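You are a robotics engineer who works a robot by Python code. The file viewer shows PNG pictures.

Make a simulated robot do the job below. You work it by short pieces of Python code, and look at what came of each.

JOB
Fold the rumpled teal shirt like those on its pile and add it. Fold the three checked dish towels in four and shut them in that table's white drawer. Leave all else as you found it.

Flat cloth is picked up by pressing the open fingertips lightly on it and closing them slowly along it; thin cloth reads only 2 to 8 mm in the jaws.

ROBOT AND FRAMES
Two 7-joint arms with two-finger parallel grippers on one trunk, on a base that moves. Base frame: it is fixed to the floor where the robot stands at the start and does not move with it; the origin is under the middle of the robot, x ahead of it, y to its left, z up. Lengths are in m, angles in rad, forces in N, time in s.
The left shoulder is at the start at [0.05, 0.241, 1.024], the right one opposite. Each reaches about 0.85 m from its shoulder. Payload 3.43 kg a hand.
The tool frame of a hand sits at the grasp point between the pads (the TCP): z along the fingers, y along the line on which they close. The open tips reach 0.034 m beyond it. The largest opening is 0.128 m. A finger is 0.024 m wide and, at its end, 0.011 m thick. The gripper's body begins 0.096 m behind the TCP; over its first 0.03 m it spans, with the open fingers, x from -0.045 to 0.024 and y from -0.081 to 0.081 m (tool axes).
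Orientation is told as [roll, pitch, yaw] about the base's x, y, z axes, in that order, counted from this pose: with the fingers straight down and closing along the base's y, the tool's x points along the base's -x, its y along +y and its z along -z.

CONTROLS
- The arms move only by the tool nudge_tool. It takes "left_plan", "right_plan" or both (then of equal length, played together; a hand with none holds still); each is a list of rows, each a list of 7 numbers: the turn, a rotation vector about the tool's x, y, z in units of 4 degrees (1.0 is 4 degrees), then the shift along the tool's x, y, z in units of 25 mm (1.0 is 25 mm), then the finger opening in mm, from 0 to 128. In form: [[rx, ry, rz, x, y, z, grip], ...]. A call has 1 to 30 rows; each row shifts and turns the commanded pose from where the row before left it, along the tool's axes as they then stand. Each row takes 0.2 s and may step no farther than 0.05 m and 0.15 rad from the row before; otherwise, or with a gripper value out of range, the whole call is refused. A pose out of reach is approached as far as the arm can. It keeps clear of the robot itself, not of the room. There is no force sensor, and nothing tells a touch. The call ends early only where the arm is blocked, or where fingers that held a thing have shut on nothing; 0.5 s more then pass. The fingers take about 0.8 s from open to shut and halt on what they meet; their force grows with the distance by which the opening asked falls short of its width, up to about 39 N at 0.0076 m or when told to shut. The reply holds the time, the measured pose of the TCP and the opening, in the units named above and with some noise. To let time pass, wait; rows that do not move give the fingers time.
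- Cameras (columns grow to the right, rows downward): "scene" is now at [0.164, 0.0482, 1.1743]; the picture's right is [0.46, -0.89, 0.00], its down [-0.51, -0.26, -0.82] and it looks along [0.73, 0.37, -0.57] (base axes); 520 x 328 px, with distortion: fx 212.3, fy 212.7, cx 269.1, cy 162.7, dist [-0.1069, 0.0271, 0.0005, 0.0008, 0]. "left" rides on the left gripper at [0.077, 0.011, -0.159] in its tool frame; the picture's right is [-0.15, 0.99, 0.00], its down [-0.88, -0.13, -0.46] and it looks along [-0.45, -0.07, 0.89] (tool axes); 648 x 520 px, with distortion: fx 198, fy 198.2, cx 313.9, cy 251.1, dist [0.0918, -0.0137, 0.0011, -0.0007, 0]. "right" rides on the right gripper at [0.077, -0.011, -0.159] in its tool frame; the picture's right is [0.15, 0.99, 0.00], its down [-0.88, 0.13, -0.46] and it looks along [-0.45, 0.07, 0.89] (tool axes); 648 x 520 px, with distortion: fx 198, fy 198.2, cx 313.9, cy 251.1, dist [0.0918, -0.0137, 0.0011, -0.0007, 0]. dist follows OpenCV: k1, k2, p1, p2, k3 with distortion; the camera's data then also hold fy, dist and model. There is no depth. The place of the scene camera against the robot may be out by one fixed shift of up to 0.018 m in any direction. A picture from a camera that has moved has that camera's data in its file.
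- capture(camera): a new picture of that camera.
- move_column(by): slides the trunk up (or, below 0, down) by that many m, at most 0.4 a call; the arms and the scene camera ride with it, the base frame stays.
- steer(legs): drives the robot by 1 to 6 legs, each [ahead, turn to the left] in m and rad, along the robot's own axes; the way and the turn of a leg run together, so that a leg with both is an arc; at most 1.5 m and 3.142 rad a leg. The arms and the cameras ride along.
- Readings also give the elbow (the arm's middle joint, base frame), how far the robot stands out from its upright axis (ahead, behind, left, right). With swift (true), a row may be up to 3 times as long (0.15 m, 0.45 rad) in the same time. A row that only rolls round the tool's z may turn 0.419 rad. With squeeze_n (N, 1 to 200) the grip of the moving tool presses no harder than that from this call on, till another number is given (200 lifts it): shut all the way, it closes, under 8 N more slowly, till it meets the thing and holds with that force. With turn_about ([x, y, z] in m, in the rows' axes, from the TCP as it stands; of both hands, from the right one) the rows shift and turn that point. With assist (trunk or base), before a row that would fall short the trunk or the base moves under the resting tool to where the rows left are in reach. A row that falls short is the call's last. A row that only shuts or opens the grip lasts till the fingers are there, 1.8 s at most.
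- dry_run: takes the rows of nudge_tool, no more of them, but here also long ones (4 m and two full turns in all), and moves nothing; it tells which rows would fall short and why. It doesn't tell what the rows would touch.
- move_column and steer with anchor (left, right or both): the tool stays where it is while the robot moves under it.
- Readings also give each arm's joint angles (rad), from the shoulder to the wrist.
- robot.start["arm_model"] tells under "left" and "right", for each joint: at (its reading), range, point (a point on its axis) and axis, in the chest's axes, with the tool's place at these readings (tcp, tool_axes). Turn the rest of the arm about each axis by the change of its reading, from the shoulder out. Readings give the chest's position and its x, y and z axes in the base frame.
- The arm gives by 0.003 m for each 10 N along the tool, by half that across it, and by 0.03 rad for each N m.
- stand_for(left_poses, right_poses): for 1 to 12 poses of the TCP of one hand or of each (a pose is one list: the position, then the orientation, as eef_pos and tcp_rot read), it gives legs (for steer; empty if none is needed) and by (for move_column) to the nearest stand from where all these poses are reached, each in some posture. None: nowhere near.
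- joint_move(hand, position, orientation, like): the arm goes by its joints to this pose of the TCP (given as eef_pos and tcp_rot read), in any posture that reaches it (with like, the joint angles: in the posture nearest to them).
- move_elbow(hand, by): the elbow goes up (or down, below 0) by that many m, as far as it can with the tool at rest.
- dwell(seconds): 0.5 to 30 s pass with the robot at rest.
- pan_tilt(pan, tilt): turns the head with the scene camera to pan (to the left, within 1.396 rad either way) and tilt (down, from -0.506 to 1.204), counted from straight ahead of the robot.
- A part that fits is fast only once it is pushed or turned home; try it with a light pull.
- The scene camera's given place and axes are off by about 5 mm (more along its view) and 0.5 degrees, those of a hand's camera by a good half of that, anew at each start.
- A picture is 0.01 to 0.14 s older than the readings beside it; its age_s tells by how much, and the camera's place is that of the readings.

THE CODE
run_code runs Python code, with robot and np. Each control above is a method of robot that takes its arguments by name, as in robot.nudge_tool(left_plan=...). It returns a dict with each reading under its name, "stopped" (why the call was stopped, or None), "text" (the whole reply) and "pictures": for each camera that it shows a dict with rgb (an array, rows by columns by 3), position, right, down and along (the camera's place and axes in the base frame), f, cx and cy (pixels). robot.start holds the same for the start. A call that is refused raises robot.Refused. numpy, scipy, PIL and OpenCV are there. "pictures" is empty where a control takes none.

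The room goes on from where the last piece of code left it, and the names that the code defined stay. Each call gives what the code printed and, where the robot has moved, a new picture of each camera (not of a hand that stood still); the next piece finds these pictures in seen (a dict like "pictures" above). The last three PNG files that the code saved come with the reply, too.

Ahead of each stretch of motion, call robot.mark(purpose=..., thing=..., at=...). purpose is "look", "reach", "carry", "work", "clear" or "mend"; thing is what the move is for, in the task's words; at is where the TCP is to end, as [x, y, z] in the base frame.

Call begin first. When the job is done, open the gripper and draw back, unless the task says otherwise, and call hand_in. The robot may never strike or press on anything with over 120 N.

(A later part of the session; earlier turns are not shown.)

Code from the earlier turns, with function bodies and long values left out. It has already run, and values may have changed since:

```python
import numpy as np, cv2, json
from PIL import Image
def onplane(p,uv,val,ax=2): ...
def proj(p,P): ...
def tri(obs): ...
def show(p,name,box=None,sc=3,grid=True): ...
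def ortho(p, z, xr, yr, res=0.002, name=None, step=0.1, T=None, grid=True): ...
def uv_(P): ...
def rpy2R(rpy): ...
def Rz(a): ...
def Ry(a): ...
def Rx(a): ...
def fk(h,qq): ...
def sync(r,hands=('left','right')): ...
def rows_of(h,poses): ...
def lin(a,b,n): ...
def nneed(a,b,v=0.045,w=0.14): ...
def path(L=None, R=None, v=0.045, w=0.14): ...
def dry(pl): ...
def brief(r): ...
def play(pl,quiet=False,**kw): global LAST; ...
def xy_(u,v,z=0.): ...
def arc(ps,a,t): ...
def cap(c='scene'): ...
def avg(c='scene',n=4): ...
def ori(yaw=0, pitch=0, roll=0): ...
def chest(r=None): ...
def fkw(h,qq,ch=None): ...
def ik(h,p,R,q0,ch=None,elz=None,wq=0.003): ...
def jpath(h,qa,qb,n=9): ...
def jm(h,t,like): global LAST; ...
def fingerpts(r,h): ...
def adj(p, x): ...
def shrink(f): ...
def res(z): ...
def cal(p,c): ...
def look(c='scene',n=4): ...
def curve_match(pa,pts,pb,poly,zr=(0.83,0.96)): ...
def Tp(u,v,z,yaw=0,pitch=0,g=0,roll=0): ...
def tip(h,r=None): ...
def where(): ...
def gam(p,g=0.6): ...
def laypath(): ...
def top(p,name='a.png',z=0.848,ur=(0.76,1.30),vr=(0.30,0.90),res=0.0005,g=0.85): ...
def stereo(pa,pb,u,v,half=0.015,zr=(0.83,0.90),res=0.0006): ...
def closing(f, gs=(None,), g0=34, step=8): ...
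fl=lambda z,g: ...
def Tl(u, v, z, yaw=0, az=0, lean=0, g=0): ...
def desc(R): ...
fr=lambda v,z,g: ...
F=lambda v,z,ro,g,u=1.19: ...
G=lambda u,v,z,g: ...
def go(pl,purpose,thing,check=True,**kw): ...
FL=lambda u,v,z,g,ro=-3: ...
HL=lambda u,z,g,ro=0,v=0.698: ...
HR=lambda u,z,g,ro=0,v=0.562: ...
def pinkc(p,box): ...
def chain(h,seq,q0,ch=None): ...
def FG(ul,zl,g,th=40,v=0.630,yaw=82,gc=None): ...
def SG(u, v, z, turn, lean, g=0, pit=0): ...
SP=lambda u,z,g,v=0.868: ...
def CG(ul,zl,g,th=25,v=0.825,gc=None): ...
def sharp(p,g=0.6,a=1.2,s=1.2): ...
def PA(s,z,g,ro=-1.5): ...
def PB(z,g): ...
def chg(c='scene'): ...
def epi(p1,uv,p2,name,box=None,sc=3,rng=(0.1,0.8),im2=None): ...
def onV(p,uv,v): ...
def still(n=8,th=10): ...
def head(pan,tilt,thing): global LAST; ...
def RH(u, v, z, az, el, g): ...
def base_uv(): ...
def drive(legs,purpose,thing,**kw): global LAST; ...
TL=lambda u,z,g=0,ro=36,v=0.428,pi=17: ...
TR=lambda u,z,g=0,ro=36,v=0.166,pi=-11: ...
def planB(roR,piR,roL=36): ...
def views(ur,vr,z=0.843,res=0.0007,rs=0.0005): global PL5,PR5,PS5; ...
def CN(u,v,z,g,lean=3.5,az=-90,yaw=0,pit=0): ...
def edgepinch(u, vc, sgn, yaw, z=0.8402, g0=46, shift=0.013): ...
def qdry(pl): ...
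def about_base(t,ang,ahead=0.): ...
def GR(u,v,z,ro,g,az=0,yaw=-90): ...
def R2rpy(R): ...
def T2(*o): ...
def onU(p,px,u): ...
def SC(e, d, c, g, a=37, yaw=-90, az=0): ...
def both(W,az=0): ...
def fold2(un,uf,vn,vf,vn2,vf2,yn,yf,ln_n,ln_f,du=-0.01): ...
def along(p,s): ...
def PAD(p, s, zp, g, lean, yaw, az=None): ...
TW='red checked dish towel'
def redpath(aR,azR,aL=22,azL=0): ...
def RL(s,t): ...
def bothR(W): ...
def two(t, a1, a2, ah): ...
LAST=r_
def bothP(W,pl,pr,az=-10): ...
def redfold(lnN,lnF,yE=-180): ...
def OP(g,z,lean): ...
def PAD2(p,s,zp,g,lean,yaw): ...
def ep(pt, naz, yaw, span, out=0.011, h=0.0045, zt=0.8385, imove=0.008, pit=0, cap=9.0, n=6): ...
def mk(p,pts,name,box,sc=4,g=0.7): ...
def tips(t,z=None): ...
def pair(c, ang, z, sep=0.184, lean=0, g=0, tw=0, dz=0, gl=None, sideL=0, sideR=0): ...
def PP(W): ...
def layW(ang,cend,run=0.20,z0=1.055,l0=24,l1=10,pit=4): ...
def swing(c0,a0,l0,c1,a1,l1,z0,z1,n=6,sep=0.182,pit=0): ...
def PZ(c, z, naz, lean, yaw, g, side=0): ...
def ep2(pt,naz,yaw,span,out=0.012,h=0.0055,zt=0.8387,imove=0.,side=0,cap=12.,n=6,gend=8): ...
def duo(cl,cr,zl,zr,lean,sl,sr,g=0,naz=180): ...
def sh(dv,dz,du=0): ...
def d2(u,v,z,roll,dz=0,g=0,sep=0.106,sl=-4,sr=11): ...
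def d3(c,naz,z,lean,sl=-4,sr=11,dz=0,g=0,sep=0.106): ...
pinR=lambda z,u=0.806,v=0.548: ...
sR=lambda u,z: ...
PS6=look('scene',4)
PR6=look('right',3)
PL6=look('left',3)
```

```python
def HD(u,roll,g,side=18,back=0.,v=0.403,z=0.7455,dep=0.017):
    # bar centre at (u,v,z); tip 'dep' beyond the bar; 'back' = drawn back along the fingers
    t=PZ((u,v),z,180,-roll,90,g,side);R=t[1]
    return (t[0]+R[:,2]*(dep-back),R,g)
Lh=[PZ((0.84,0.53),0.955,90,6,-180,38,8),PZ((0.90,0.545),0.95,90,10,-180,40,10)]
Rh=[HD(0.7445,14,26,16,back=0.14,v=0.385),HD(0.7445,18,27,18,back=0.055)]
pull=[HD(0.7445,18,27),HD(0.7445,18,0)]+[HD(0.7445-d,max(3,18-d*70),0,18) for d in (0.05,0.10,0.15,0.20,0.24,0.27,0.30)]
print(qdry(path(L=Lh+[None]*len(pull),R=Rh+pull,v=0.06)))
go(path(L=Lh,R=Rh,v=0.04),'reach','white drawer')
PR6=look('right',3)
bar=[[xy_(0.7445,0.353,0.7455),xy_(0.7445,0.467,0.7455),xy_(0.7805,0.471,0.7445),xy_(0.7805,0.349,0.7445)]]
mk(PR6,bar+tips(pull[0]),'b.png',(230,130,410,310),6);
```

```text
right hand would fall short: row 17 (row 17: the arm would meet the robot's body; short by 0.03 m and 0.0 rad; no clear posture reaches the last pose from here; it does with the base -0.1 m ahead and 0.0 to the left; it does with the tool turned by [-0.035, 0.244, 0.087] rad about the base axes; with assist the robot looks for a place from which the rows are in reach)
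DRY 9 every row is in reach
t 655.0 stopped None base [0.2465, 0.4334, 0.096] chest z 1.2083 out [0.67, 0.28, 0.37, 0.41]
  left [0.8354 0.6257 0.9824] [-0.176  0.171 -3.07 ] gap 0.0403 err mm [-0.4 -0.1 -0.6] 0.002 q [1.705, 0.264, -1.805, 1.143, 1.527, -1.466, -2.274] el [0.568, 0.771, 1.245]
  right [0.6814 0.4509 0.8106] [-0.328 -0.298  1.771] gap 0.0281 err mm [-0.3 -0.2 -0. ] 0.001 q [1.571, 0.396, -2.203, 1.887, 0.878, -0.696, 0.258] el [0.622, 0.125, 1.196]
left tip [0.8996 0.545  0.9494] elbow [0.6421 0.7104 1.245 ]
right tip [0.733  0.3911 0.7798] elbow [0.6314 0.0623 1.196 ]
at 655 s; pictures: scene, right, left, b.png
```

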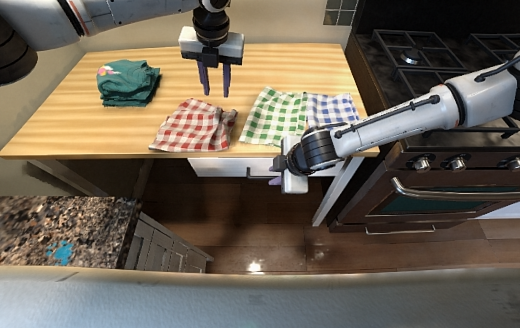

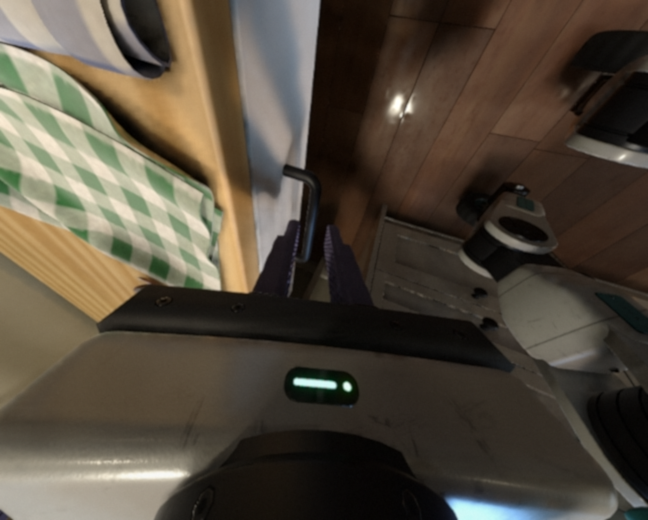

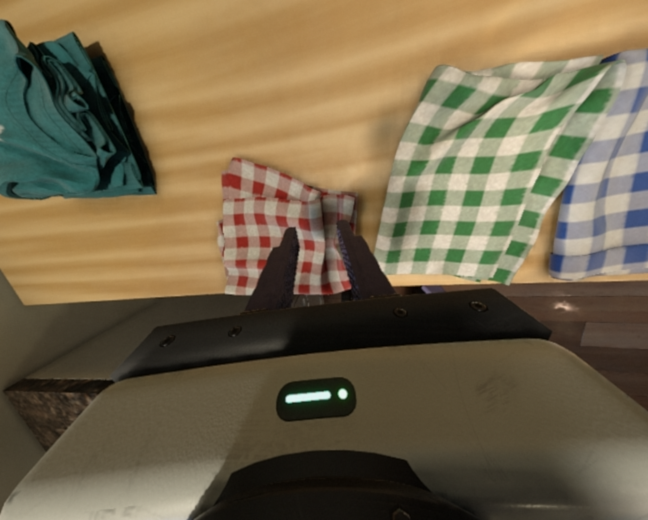

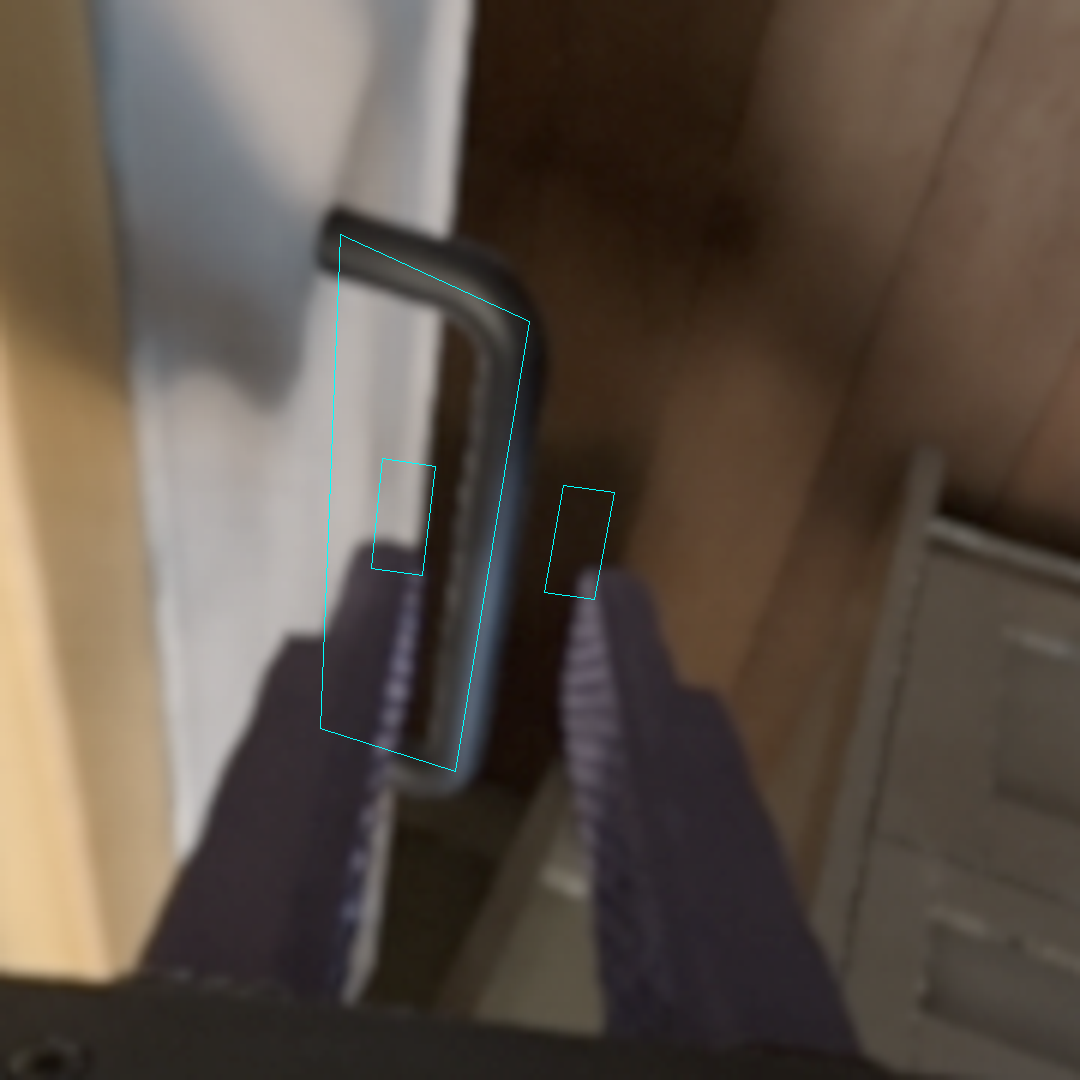

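```python
UB=0.7462
go(path(R=[HD(UB,18,27),HD(UB,18,0)],v=0.028),'reach','white drawer')
W=[HD(UB-0.012,17.5,0),HD(UB-0.05,15,0),HD(UB-0.10,12,0),HD(UB-0.15,9,0),HD(UB-0.20,6,0)]
go(path(R=W,v=[0.007,0.02,0.026,0.026,0.026]),'work','white drawer')
PS6=look('scene',4);PR6=look('right',3);PL6=look('left',3)
show(gam(PS6,0.8),'s.png',(120,70,420,290),5)
```

```text
DRY 3 every row is in reach
t 656.5 stopped None base [0.2465, 0.4334, 0.096] chest z 1.2084 out [0.67, 0.28, 0.37, 0.38]
  left [0.8354 0.6256 0.9824] [-0.176  0.171 -3.07 ] gap 0.0403 err mm [-0.4 -0.2 -0.6] 0.002 q [1.705, 0.264, -1.805, 1.145, 1.527, -1.464, -2.272] el [0.568, 0.771, 1.245]
  right [0.6984 0.47   0.7609] [-0.328 -0.297  1.779] gap 0.0116 err mm [0.6 0.2 0. ] 0.009 q [1.447, 0.298, -2.208, 1.679, 0.864, -0.628, 0.213] el [0.624, 0.154, 1.159]
left tip [0.8995 0.5449 0.9494] elbow [0.6421 0.7104 1.245 ]
right tip [0.7517 0.4085 0.7301] elbow [0.6363 0.0909 1.159 ]
DRY 10 every row is in reach
t 658.9 stopped None base [0.2465, 0.4334, 0.096] chest z 1.2106 out [0.67, 0.28, 0.37, 0.4]
  left [0.8357 0.6255 0.9822] [-0.176  0.171 -3.07 ] gap 0.0403 err mm [-0.1 -0.3 -0.8] 0.002 q [1.702, 0.264, -1.806, 1.145, 1.524, -1.461, -2.272] el [0.568, 0.771, 1.246]
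  right [0.5091 0.4504 0.7625] [-0.134 -0.302  1.721] gap 0.0116 err mm [7.  0.3 0.9] 0.027 q [1.29, 0.356, -2.187, 2.128, 0.627, -0.946, 0.545] el [0.61, 0.136, 1.117]
left tip [0.8998 0.5447 0.9492] elbow [0.6421 0.7104 1.246 ]
right tip [0.5556 0.4076 0.7303] elbow [0.6205 0.0744 1.117 ]
at 659 s; pictures: scene, right, s.png
```

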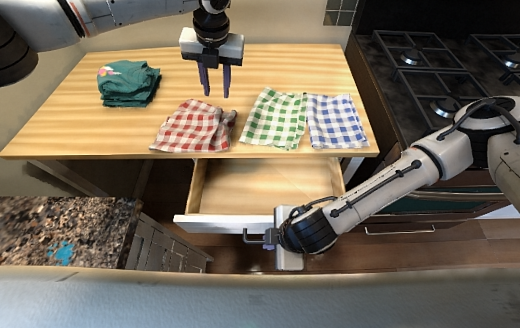

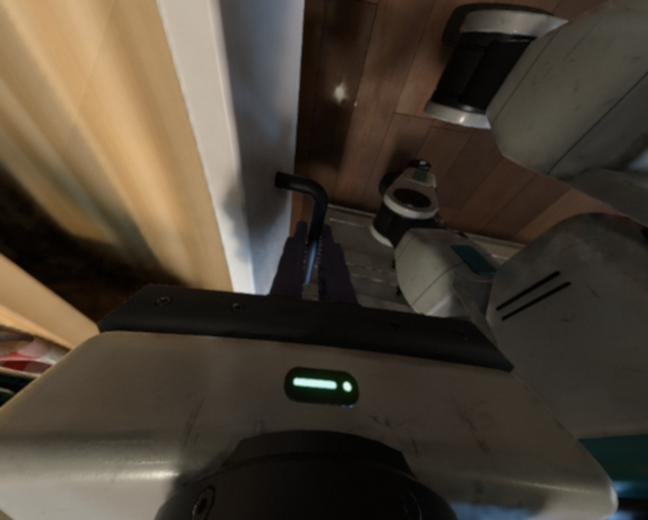

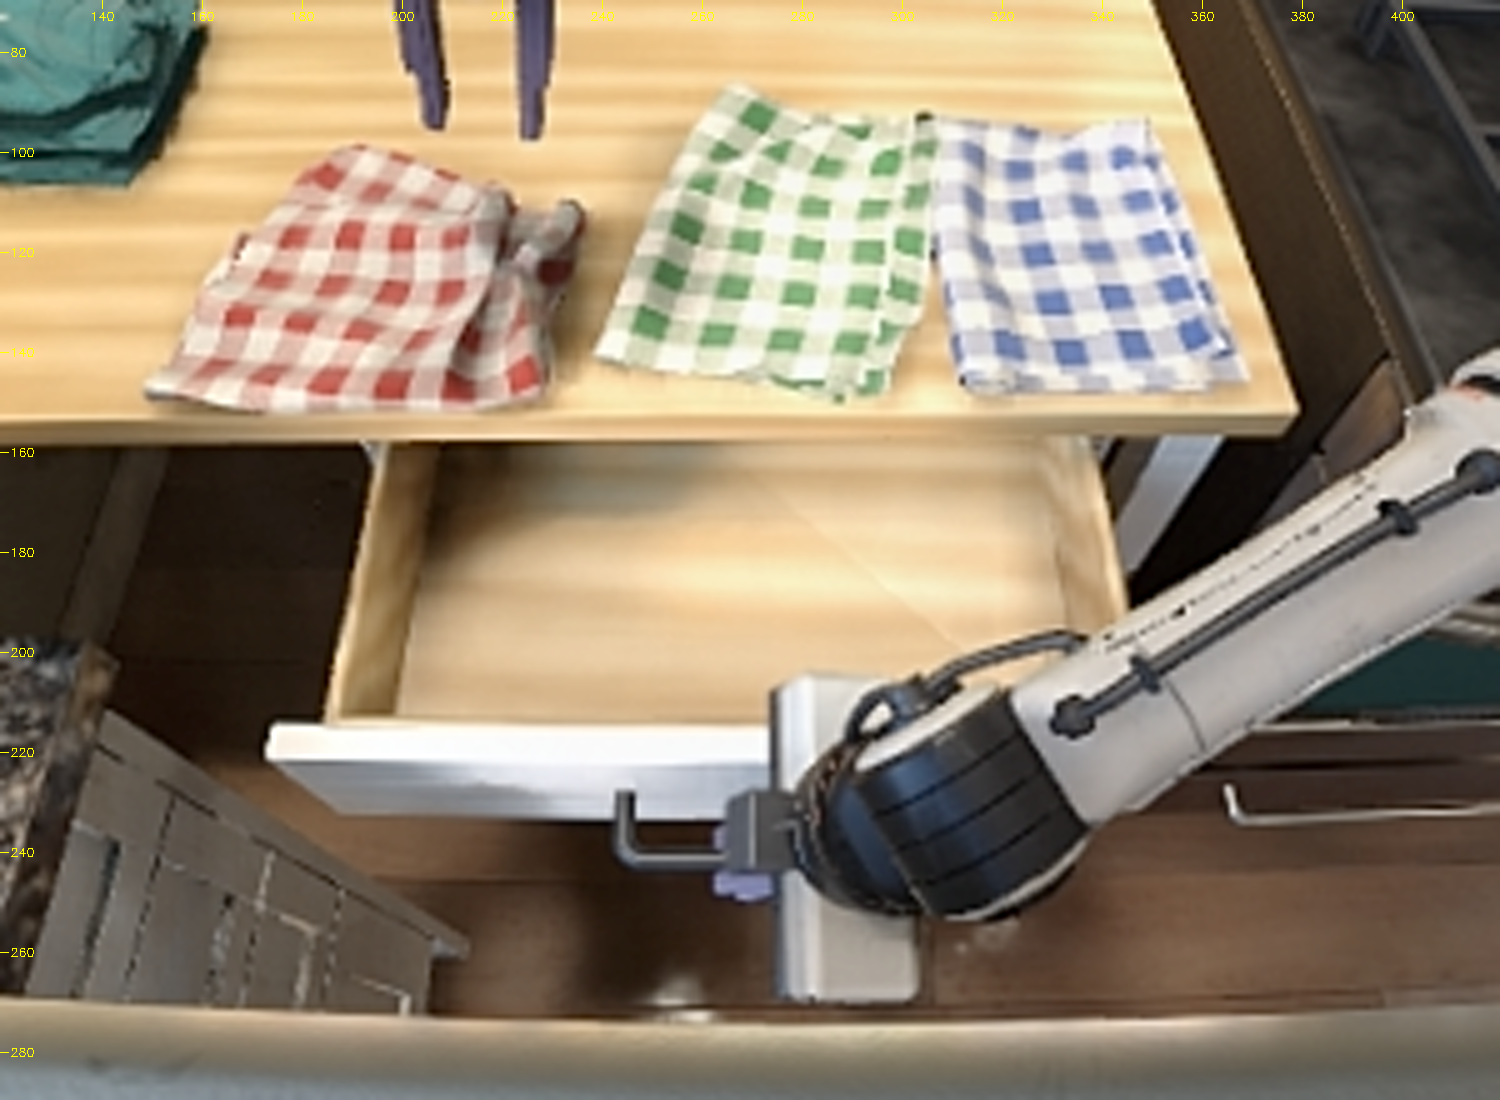

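```python
show(gam(PR6,0.5),'r.png',(0,0,330,420),3)
show(gam(PL6,0.6),'l.png',(100,240,560,330),4)
print('cam',uv_(PS6['position'])[0])
for z in (0.79,0.80,0.807):
    print(z,[uv_(onplane(PS6,px,z))[0].round(3).tolist() for px in ((173,215.5),(173,221),(185,213),(187.5,213),(196,160),(336.5,160),(339,160),(345,192),(260,214.8),(260,221.5))])
for z in (0.69,0.70,0.71,0.72):
    print(z,[uv_(onplane(PS6,px,z))[0].round(3).tolist() for px in ((198.5,213),(207.5,160),(327,160),(333,190))])
```

```text
cam [0.4307 0.3977 1.3297]
0.79 [[0.604, 0.66, 0.79], [0.589, 0.656, 0.79], [0.611, 0.628, 0.79], [0.612, 0.621, 0.79], [0.78, 0.627, 0.79], [0.777, 0.197, 0.79], [0.777, 0.19, 0.79], [0.671, 0.191, 0.79], [0.608, 0.426, 0.79], [0.59, 0.426, 0.79]]
0.8 [[0.601, 0.655, 0.8], [0.586, 0.652, 0.8], [0.608, 0.624, 0.8], [0.608, 0.617, 0.8], [0.773, 0.623, 0.8], [0.77, 0.201, 0.8], [0.77, 0.194, 0.8], [0.666, 0.195, 0.8], [0.605, 0.426, 0.8], [0.587, 0.426, 0.8]]
0.807 [[0.598, 0.651, 0.807], [0.584, 0.648, 0.807], [0.606, 0.621, 0.807], [0.606, 0.614, 0.807], [0.769, 0.62, 0.807], [0.766, 0.204, 0.807], [0.766, 0.196, 0.807], [0.663, 0.198, 0.807], [0.602, 0.426, 0.807], [0.585, 0.425, 0.807]]
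0.69 [[0.646, 0.626, 0.69], [0.844, 0.627, 0.69], [0.841, 0.195, 0.69], [0.723, 0.192, 0.69]]
0.7 [[0.642, 0.623, 0.7], [0.837, 0.623, 0.7], [0.835, 0.198, 0.7], [0.718, 0.195, 0.7]]
0.71 [[0.639, 0.619, 0.71], [0.831, 0.62, 0.71], [0.828, 0.201, 0.71], [0.714, 0.198, 0.71]]
0.72 [[0.635, 0.616, 0.72], [0.825, 0.616, 0.72], [0.822, 0.205, 0.72], [0.709, 0.202, 0.72]]
at 659 s; pictures: r.png, l.png
```

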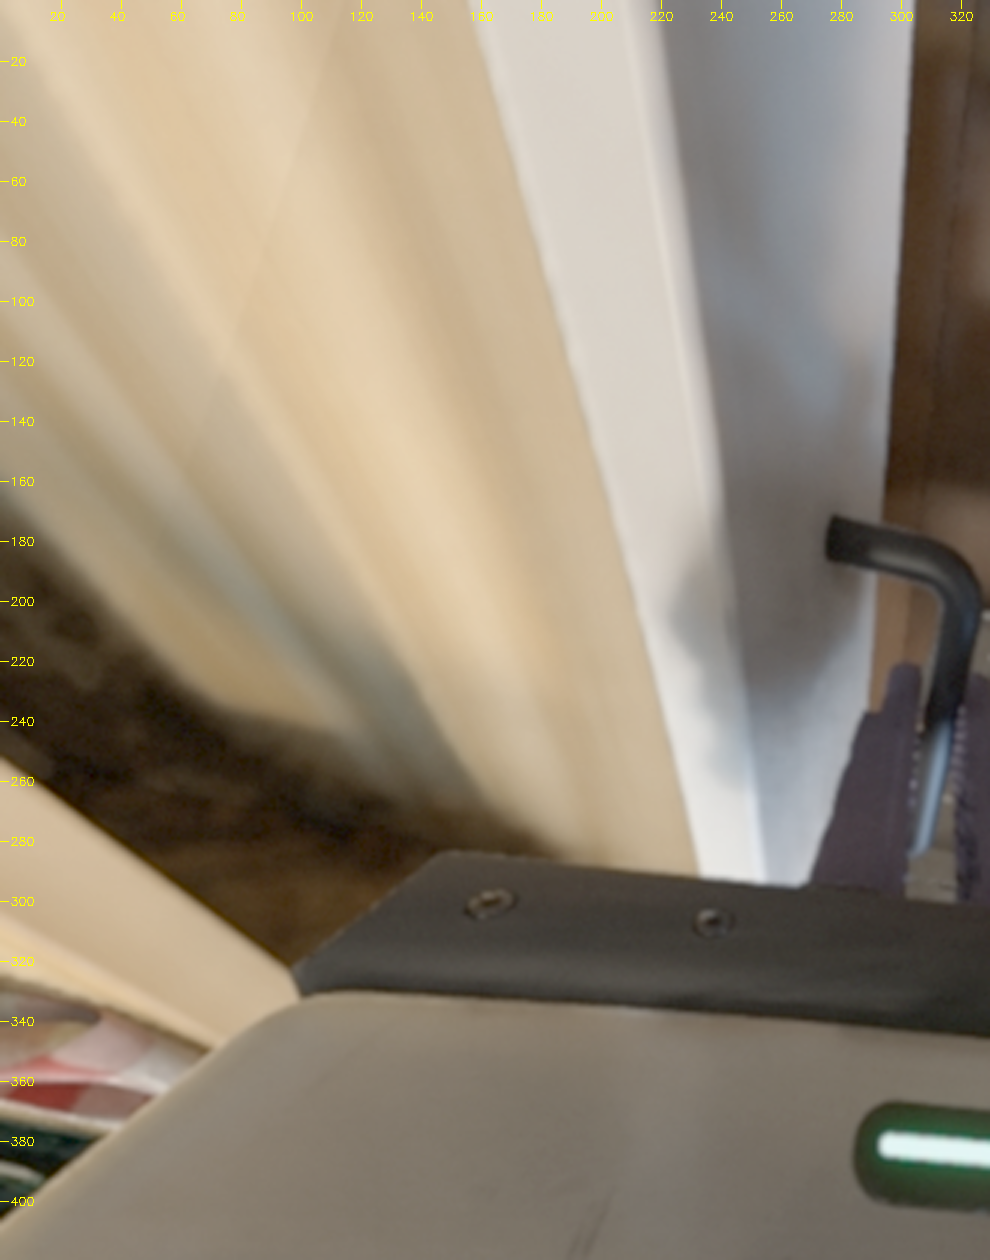

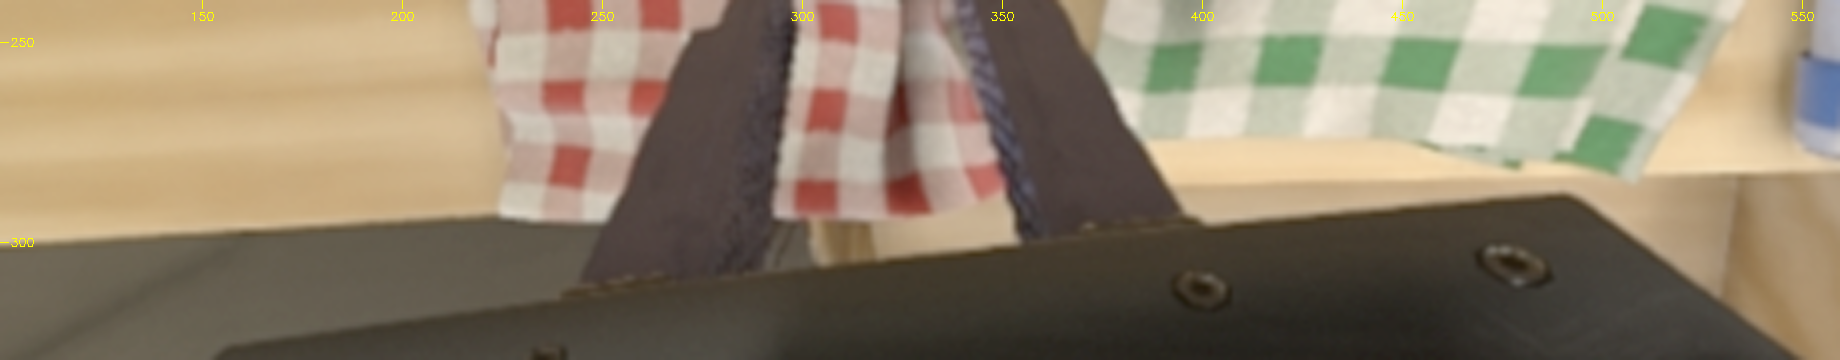

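```python
print(qdry(path(R=[HD(UB-0.235,3,0),HD(UB-0.26,0,0),HD(UB-0.28,-1,0,20)],v=0.02)))
go(path(R=[HD(UB-0.235,3,0)],v=0.012),'work','white drawer')
```

```text
every row is in reach
DRY 3 every row is in reach
t 659.9 stopped None base [0.2465, 0.4334, 0.096] chest z 1.2111 out [0.67, 0.28, 0.37, 0.4]
  left [0.8358 0.6255 0.9821] [-0.176  0.171 -3.07 ] gap 0.0403 err mm [-0.  -0.3 -0.9] 0.002 q [1.702, 0.264, -1.806, 1.145, 1.524, -1.461, -2.271] el [0.568, 0.771, 1.246]
  right [0.4748 0.4468 0.7628] [-0.077 -0.306  1.703] gap 0.0116 err mm [6.7 0.1 1.2] 0.024 q [1.26, 0.342, -2.201, 2.176, 0.616, -0.972, 0.597] el [0.608, 0.139, 1.109]
left tip [0.8999 0.5447 0.9491] elbow [0.6421 0.7104 1.246 ]
right tip [0.5193 0.4075 0.7305] elbow [0.6188 0.0776 1.109 ]
at 660 s; pictures: scene, right
```

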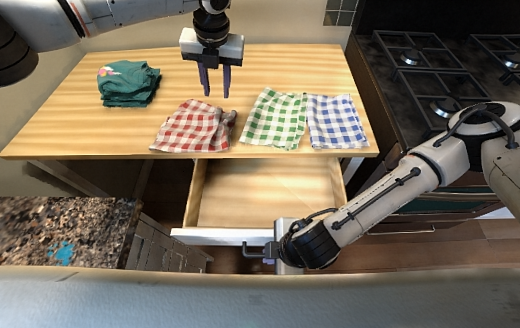

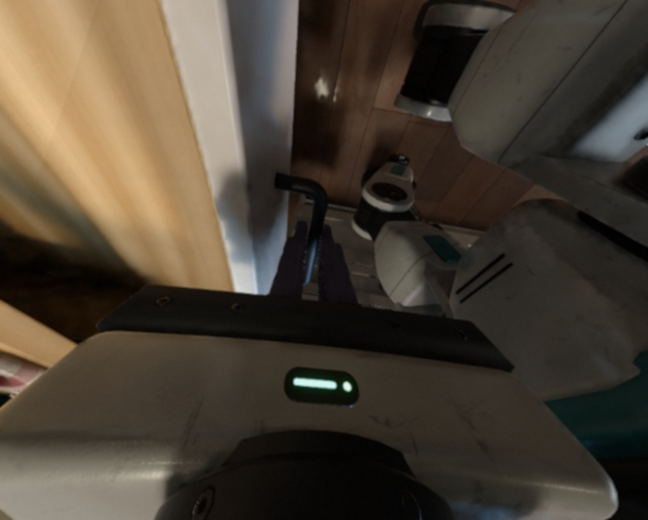

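```python
go(path(R=[HD(UB-0.26,0.5,0),HD(UB-0.282,-1,0,19)],v=0.012),'work','white drawer')
PS6=look('scene',4);PR6=look('right',3)
show(gam(PS6,0.8),'s.png',(120,70,420,290),5)
for z in (0.80,): print([uv_(onplane(PS6,px,z))[0].round(3).tolist() for px in ((200,243),)])
```

```text
DRY 5 every row is in reach
t 661.4 stopped None base [0.2465, 0.4334, 0.096] chest z 1.2111 out [0.67, 0.28, 0.37, 0.4]
  left [0.8358 0.6256 0.9821] [-0.176  0.171 -3.07 ] gap 0.0403 err mm [-0.  -0.2 -0.9] 0.002 q [1.702, 0.264, -1.806, 1.145, 1.524, -1.461, -2.271] el [0.568, 0.771, 1.246]
  right [0.4292 0.4419 0.7631] [-0.002 -0.319  1.683] gap 0.0116 err mm [6.7 0.  1.5] 0.026 q [1.19, 0.344, -2.206, 2.236, 0.581, -1.007, 0.642] el [0.6, 0.138, 1.09]
left tip [0.8999 0.5448 0.9491] elbow [0.6421 0.7104 1.246 ]
right tip [0.4711 0.4075 0.7308] elbow [0.6108 0.0774 1.09  ]
[[0.533, 0.571, 0.8]]
at 661 s; pictures: scene, right, s.png
```

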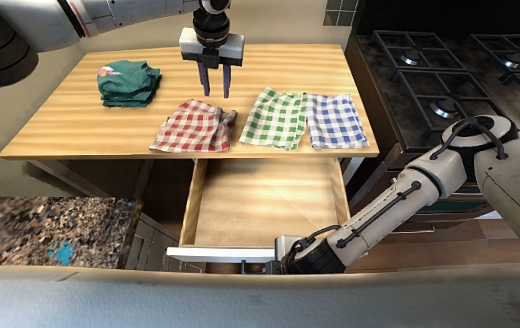

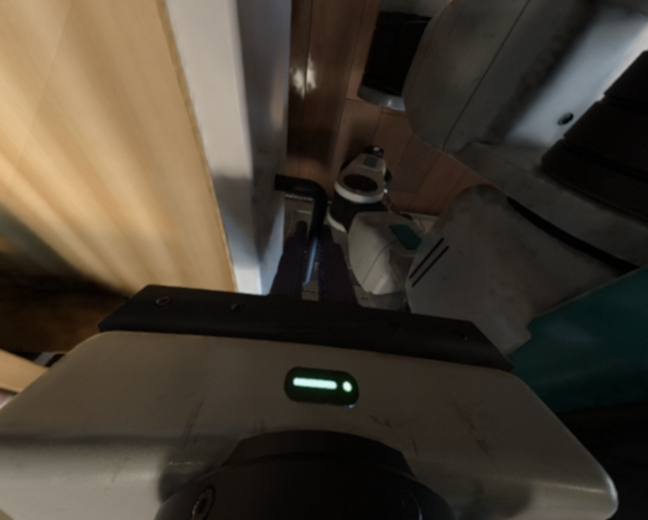

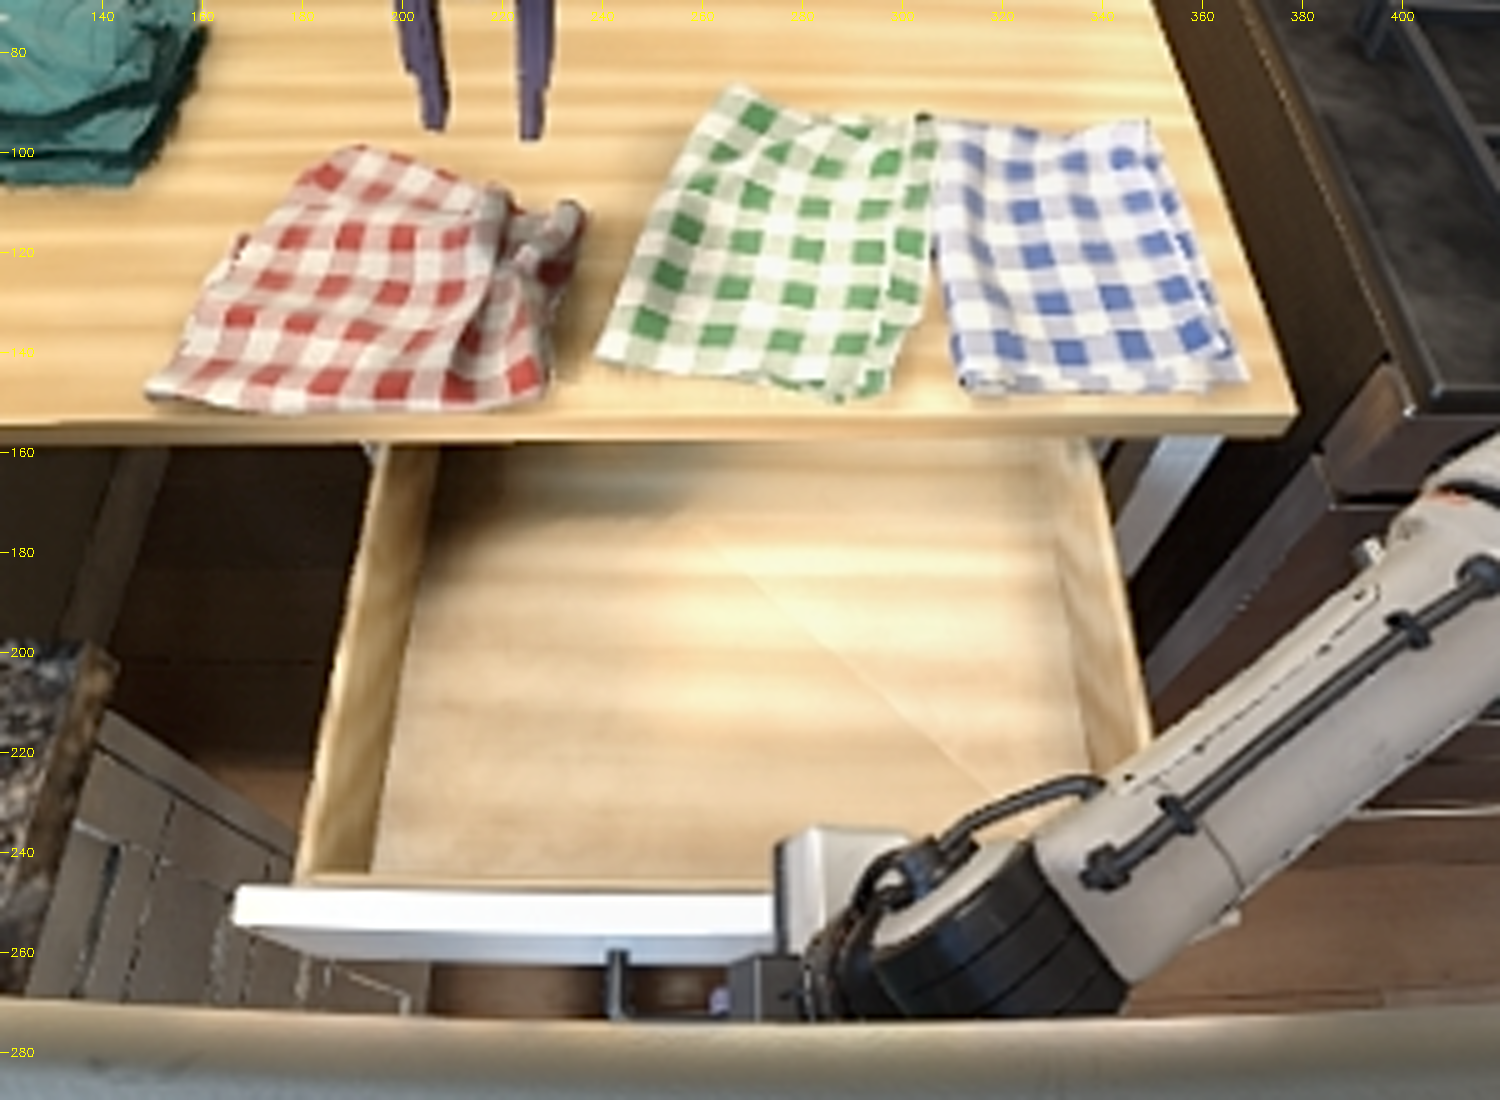

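```python
PL6=look('left',5)
a=top(PL6,None,0.85,(0.76,0.98),(0.47,0.62),0.0003,0.7);b=top(PS6,None,0.85,(0.76,0.98),(0.47,0.62),0.0003,0.8)
Image.fromarray(np.hstack([a,b])).save('a.png')
WL=ep2((0.915,0.506),90,-180,0.032,h=0.007,side=5,cap=14)
WR=ep2((0.812,0.516),90,0,0.027,h=0.007,side=17,cap=14)
out=[HD(UB-0.275,1,18,19),HD(UB-0.275,3,18,19,back=0.10),PZ((0.62,0.42),0.90,135,-5,50,30,18)]
print(qdry(path(L=[None]*3+[WL[0],WL[2],WL[-1]],R=out+[WR[0],WR[2],WR[-1]],v=0.1,w=0.3)))
def redW(uc=0.665,v0=0.60,v1=0.405,zf=0.695,sl=3,sr=15):
    return [d3((0.86,0.56),90,0.95,14,sl,sr,sep=0.103),d3((0.80,0.58),90,1.085,18,sl,sr,sep=0.103),d3((0.70,0.57),90,1.06,20,sl,sr,sep=0.103),d3((uc,v0-0.02),90,0.96,22,sl,sr,sep=0.103),
            d3((uc,v0-0.03),90,0.905,24,sl,sr,sep=0.103),d3((uc,v0-0.08),90,0.85,24,sl,sr,sep=0.103),d3((uc,v0-0.14),90,0.78,22,sl,sr,sep=0.103),d3((uc,v1),90,zf+0.013,20,sl,sr,sep=0.103)]
W=redW()
print(qdry(path(L=[None]*3+[WL[0],WL[2]]+[w[0] for w in W],R=out+[WR[0],WR[2]]+[w[1] for w in W],v=0.3,w=0.6)))
```

```text
right hand would fall short: row 2, 3, 4, 5, 6, 7, 8, 9, 10, 11, 12 (row 2: the arm would meet the robot's body; short by 0.008 m and 0.0 rad; another posture of the arm reaches the last pose; with assist the robot looks for a place from which the rows are in reach)
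right hand would fall short: row 2, 3, 4, 5, 6, 7, 8, 9, 10, 11, 12, 13, 14 (row 2: the arm would meet the robot's body; short by 0.058 m and 0.017 rad; another posture of the arm reaches the last pose; with assist the robot looks for a place from which the rows are in reach)
at 661 s; pictures: scene, a.png
```

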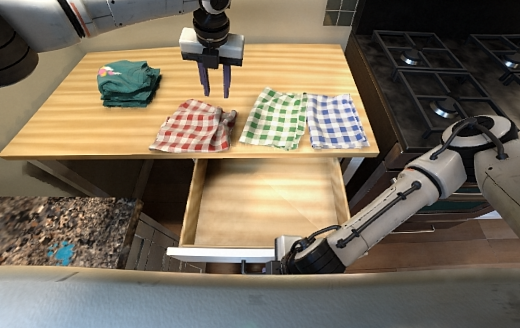

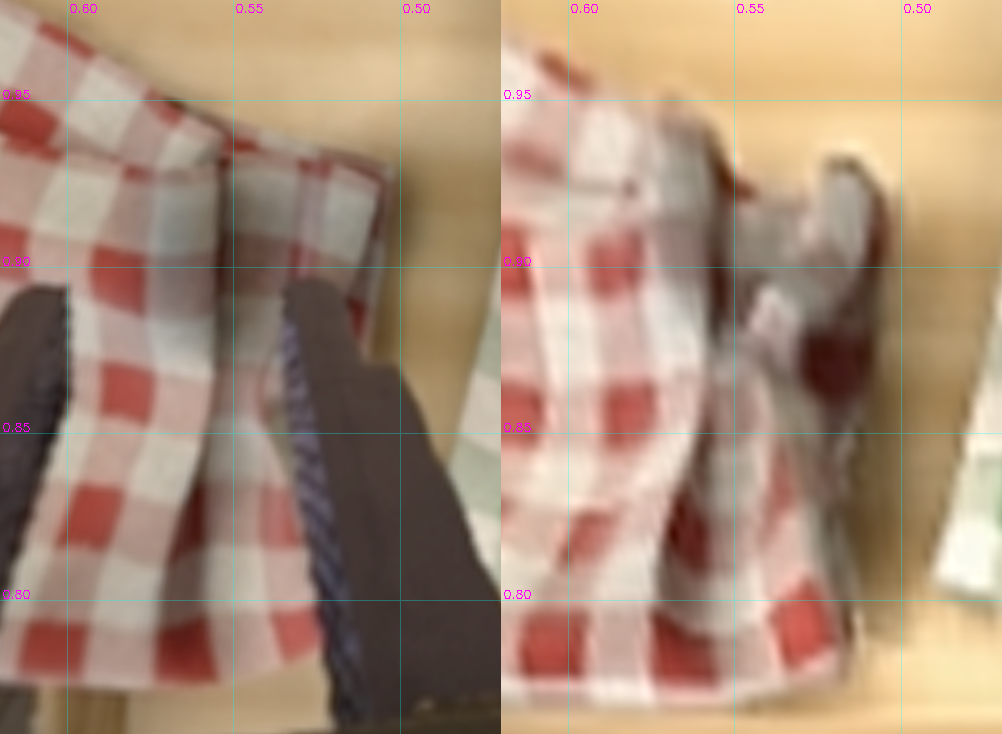

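```python
out=[HD(UB-0.2755,-1.5,18,19),PZ((0.469,0.40),0.765,180,6,90,18,25),PZ((0.468,0.40),0.822,180,15,90,18,28),PZ((0.56,0.42),0.875,165,12,75,24,22),PZ((0.72,0.47),0.90,120,10,30,34,17)]
print(qdry(path(R=out+[WR[0]],L=[None]*5+[WL[0]],v=0.04)))
print(qdry(path(L=[None]*5+[WL[0],WL[2],WL[-1]],R=out+[WR[0],WR[2],WR[-1]],v=0.1,w=0.3)))
W=redW()
print(qdry(path(L=[None]*5+[WL[0],WL[2]]+[w[0] for w in W],R=out+[WR[0],WR[2]]+[w[1] for w in W],v=0.3,w=0.6)))
```

```text
every row is in reach
every row is in reach
every row is in reach
at 661 s; pictures: scene
```

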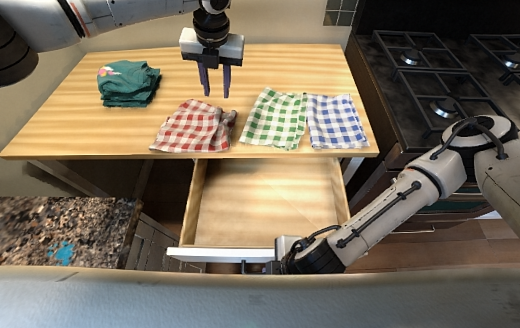

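```python
pl=path(R=out+[WR[0]],L=[None]*4+[PZ((0.908,0.53),0.92,90,10,-180,42,7),WL[0]],v=[0.01,0.02,0.03,0.045,0.045,0.04])
go(pl,'reach',TW)
PL6=look('left',3);PR6=look('right',3)
a=mk(PL6,tips(WL[2]),None,(230,160,390,300),6);b=mk(PR6,tips(WR[2]),None,(240,160,400,300),6)
Image.fromarray(np.hstack([a,b])).save('b.png')
```

```text
DRY 18 every row is in reach
t 666.1 stopped None base [0.2465, 0.4334, 0.096] chest z 1.2109 out [0.71, 0.28, 0.32, 0.3]
  left [0.8567 0.6005 0.9167] [-0.127  0.084 -3.053] gap 0.0441 err mm [ 0.3  0.1 -0.3] 0.003 q [1.539, 0.08, -1.775, 0.77, 1.546, -1.421, -2.44] el [0.582, 0.716, 1.197]
  right [0.7455 0.5962 0.9172] [ 0.148 -0.295  0.058] gap 0.0377 err mm [-0.7 -0.4 -0.5] 0.002 q [1.672, -0.096, -1.941, 1.292, 1.485, -1.047, 1.477] el [0.621, 0.278, 1.235]
left tip [0.9152 0.5162 0.8831] elbow [0.6506 0.6543 1.197 ]
right tip [0.8113 0.5234 0.885 ] elbow [0.6457 0.2146 1.235 ]
at 666 s; pictures: scene, right, left, b.png
```

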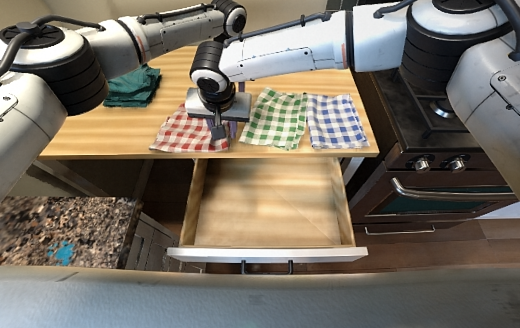

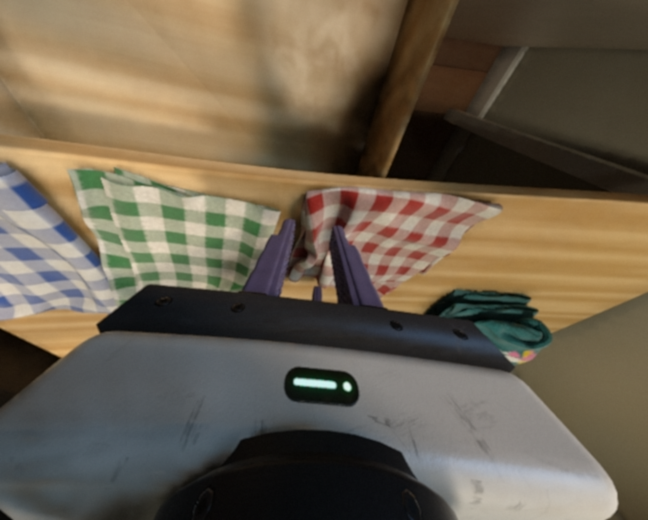

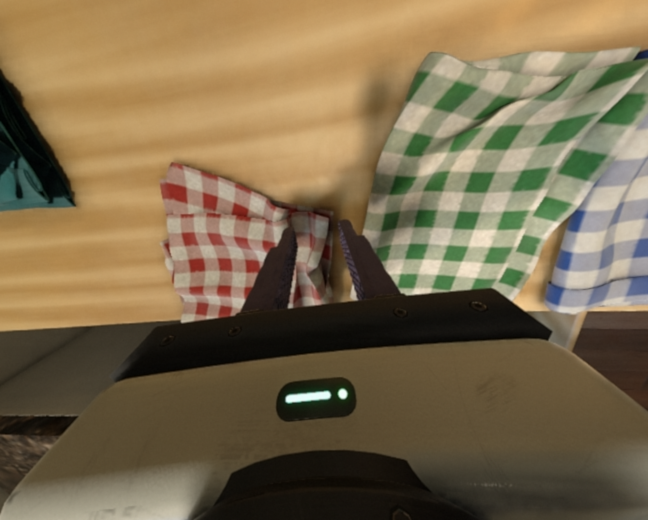

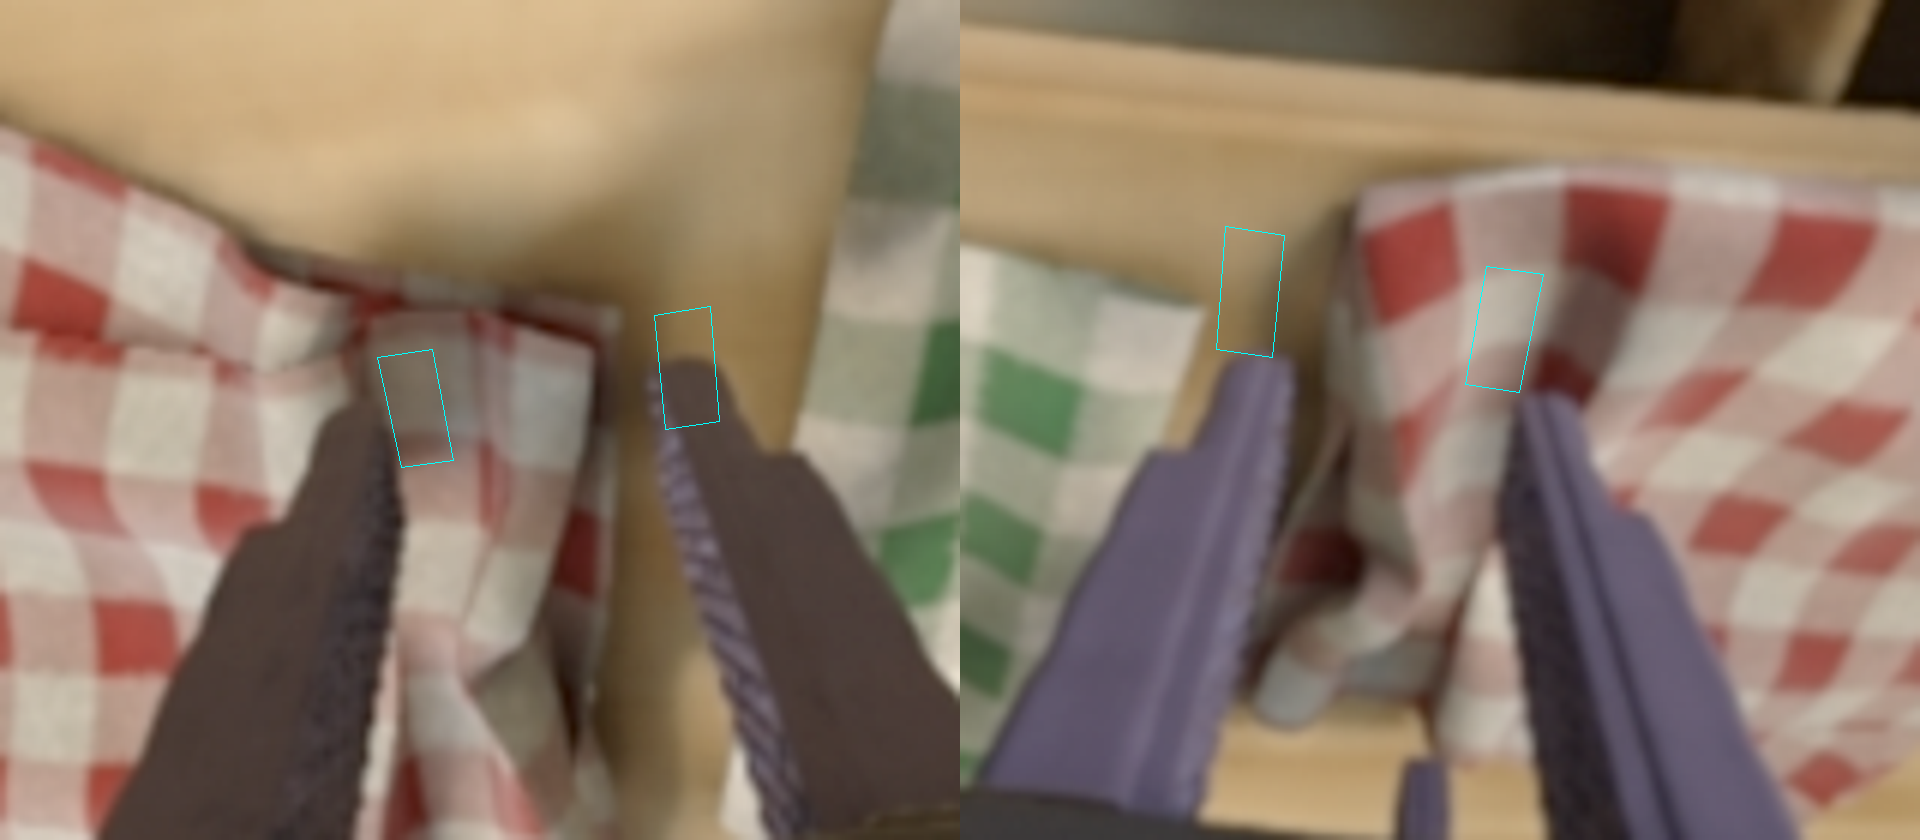

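```python
WL=ep2((0.916,0.506),90,-180,0.032,h=0.007,side=5,cap=14)
WR=ep2((0.810,0.516),90,0,0.028,h=0.007,side=17,cap=14)
go(path(L=WL[1:],R=WR[1:],v=[0.02,0.012]+[0.02]*7),'reach',TW)
print(LAST['left_finger_gap'],LAST['right_finger_gap'])
W=[duo((0.916,0.534),(0.810,0.54),0.86,0.86,13,5,17,0,90),duo((0.912,0.55),(0.807,0.553),0.915,0.915,14,5,17,0,90)]
go(path(**PP(W),v=[0.01,0.028]),'carry',TW)
PL6=look('left',3);PR6=look('right',3)
a=mk(PL6,[],None,(220,150,390,300),6);b=mk(PR6,[],None,(260,150,430,300),6)
Image.fromarray(np.hstack([a,b])).save('b.png')
```

```text
DRY 11 every row is in reach
t 668.8 stopped None base [0.2465, 0.4334, 0.096] chest z 1.2121 out [0.71, 0.28, 0.29, 0.3]
  left [0.8557 0.6131 0.8774] [-0.241  0.082 -3.065] gap 0.0107 err mm [-0.3 -1.3  2.1] 0.006 q [1.463, -0.003, -1.826, 0.639, 1.468, -1.412, -2.466] el [0.581, 0.69, 1.173]
  right [0.7429 0.6084 0.8798] [ 0.26  -0.29   0.021] gap 0.0038 err mm [-0.  -1.1  3.7] 0.007 q [1.581, -0.079, -1.972, 1.286, 1.4, -0.901, 1.531] el [0.623, 0.273, 1.2071]
left tip [0.9155 0.5327 0.8445] elbow [0.647  0.6285 1.173 ]
right tip [0.81   0.5392 0.8483] elbow [0.6471 0.2094 1.2071]
0.0107 0.0038
DRY 5 every row is in reach
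t 670.4 stopped None base [0.2465, 0.4334, 0.096] chest z 1.2101 out [0.7, 0.28, 0.33, 0.3]
  left [0.85   0.6299 0.9488] [-0.244  0.085 -3.067] gap 0.0104 err mm [-0.4  0.   0.9] 0.005 q [1.618, 0.113, -1.827, 0.846, 1.531, -1.508, -2.416] el [0.58, 0.726, 1.22]
  right [0.7382 0.622  0.9463] [ 0.255 -0.283  0.023] gap 0.0023 err mm [-0.5  0.  -0.2] 0.006 q [1.698, -0.087, -1.883, 1.309, 1.51, -1.012, 1.499] el [0.62, 0.276, 1.2429]
left tip [0.9116 0.55   0.9159] elbow [0.6496 0.6645 1.22  ]
right tip [0.8064 0.553  0.9147] elbow [0.6445 0.2127 1.2429]
at 670 s; pictures: scene, right, left
```

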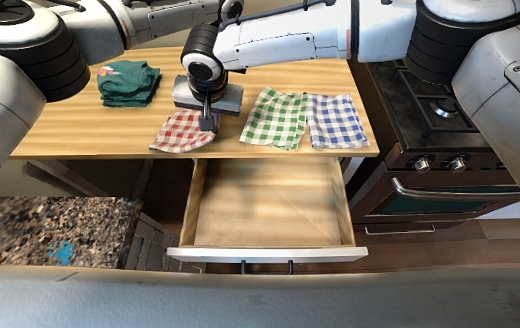

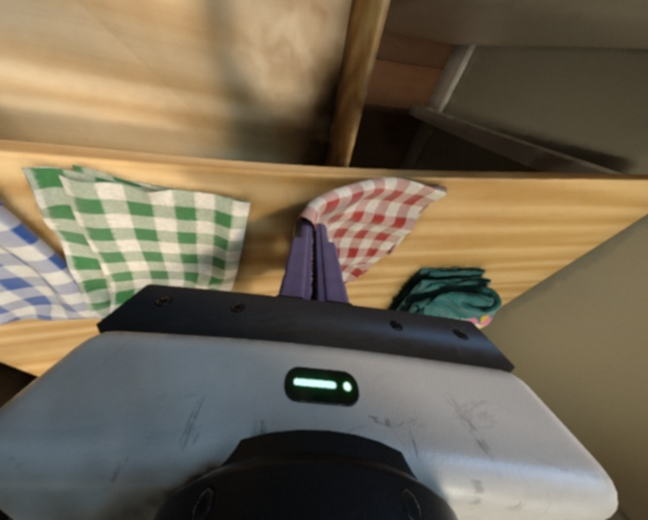

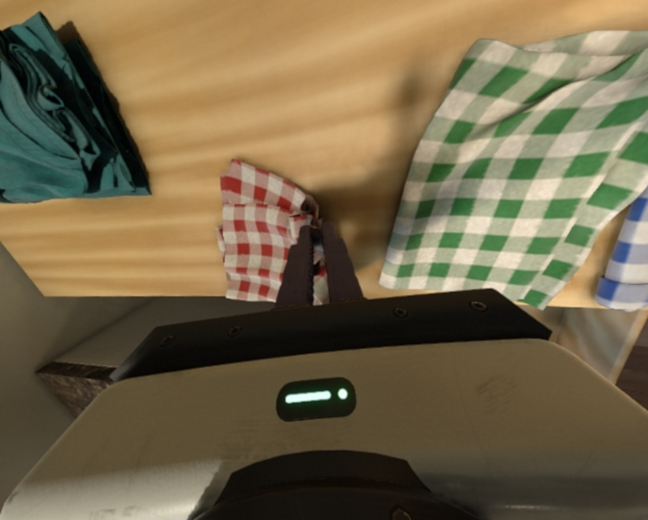

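```python
show(sharp(PL6,0.55,0.7),'l.png',(270,175,350,310),8)
show(sharp(PR6,0.55,0.7),'r.png',(280,165,400,300),8)
```

```text
at 670 s; pictures: l.png, r.png
```

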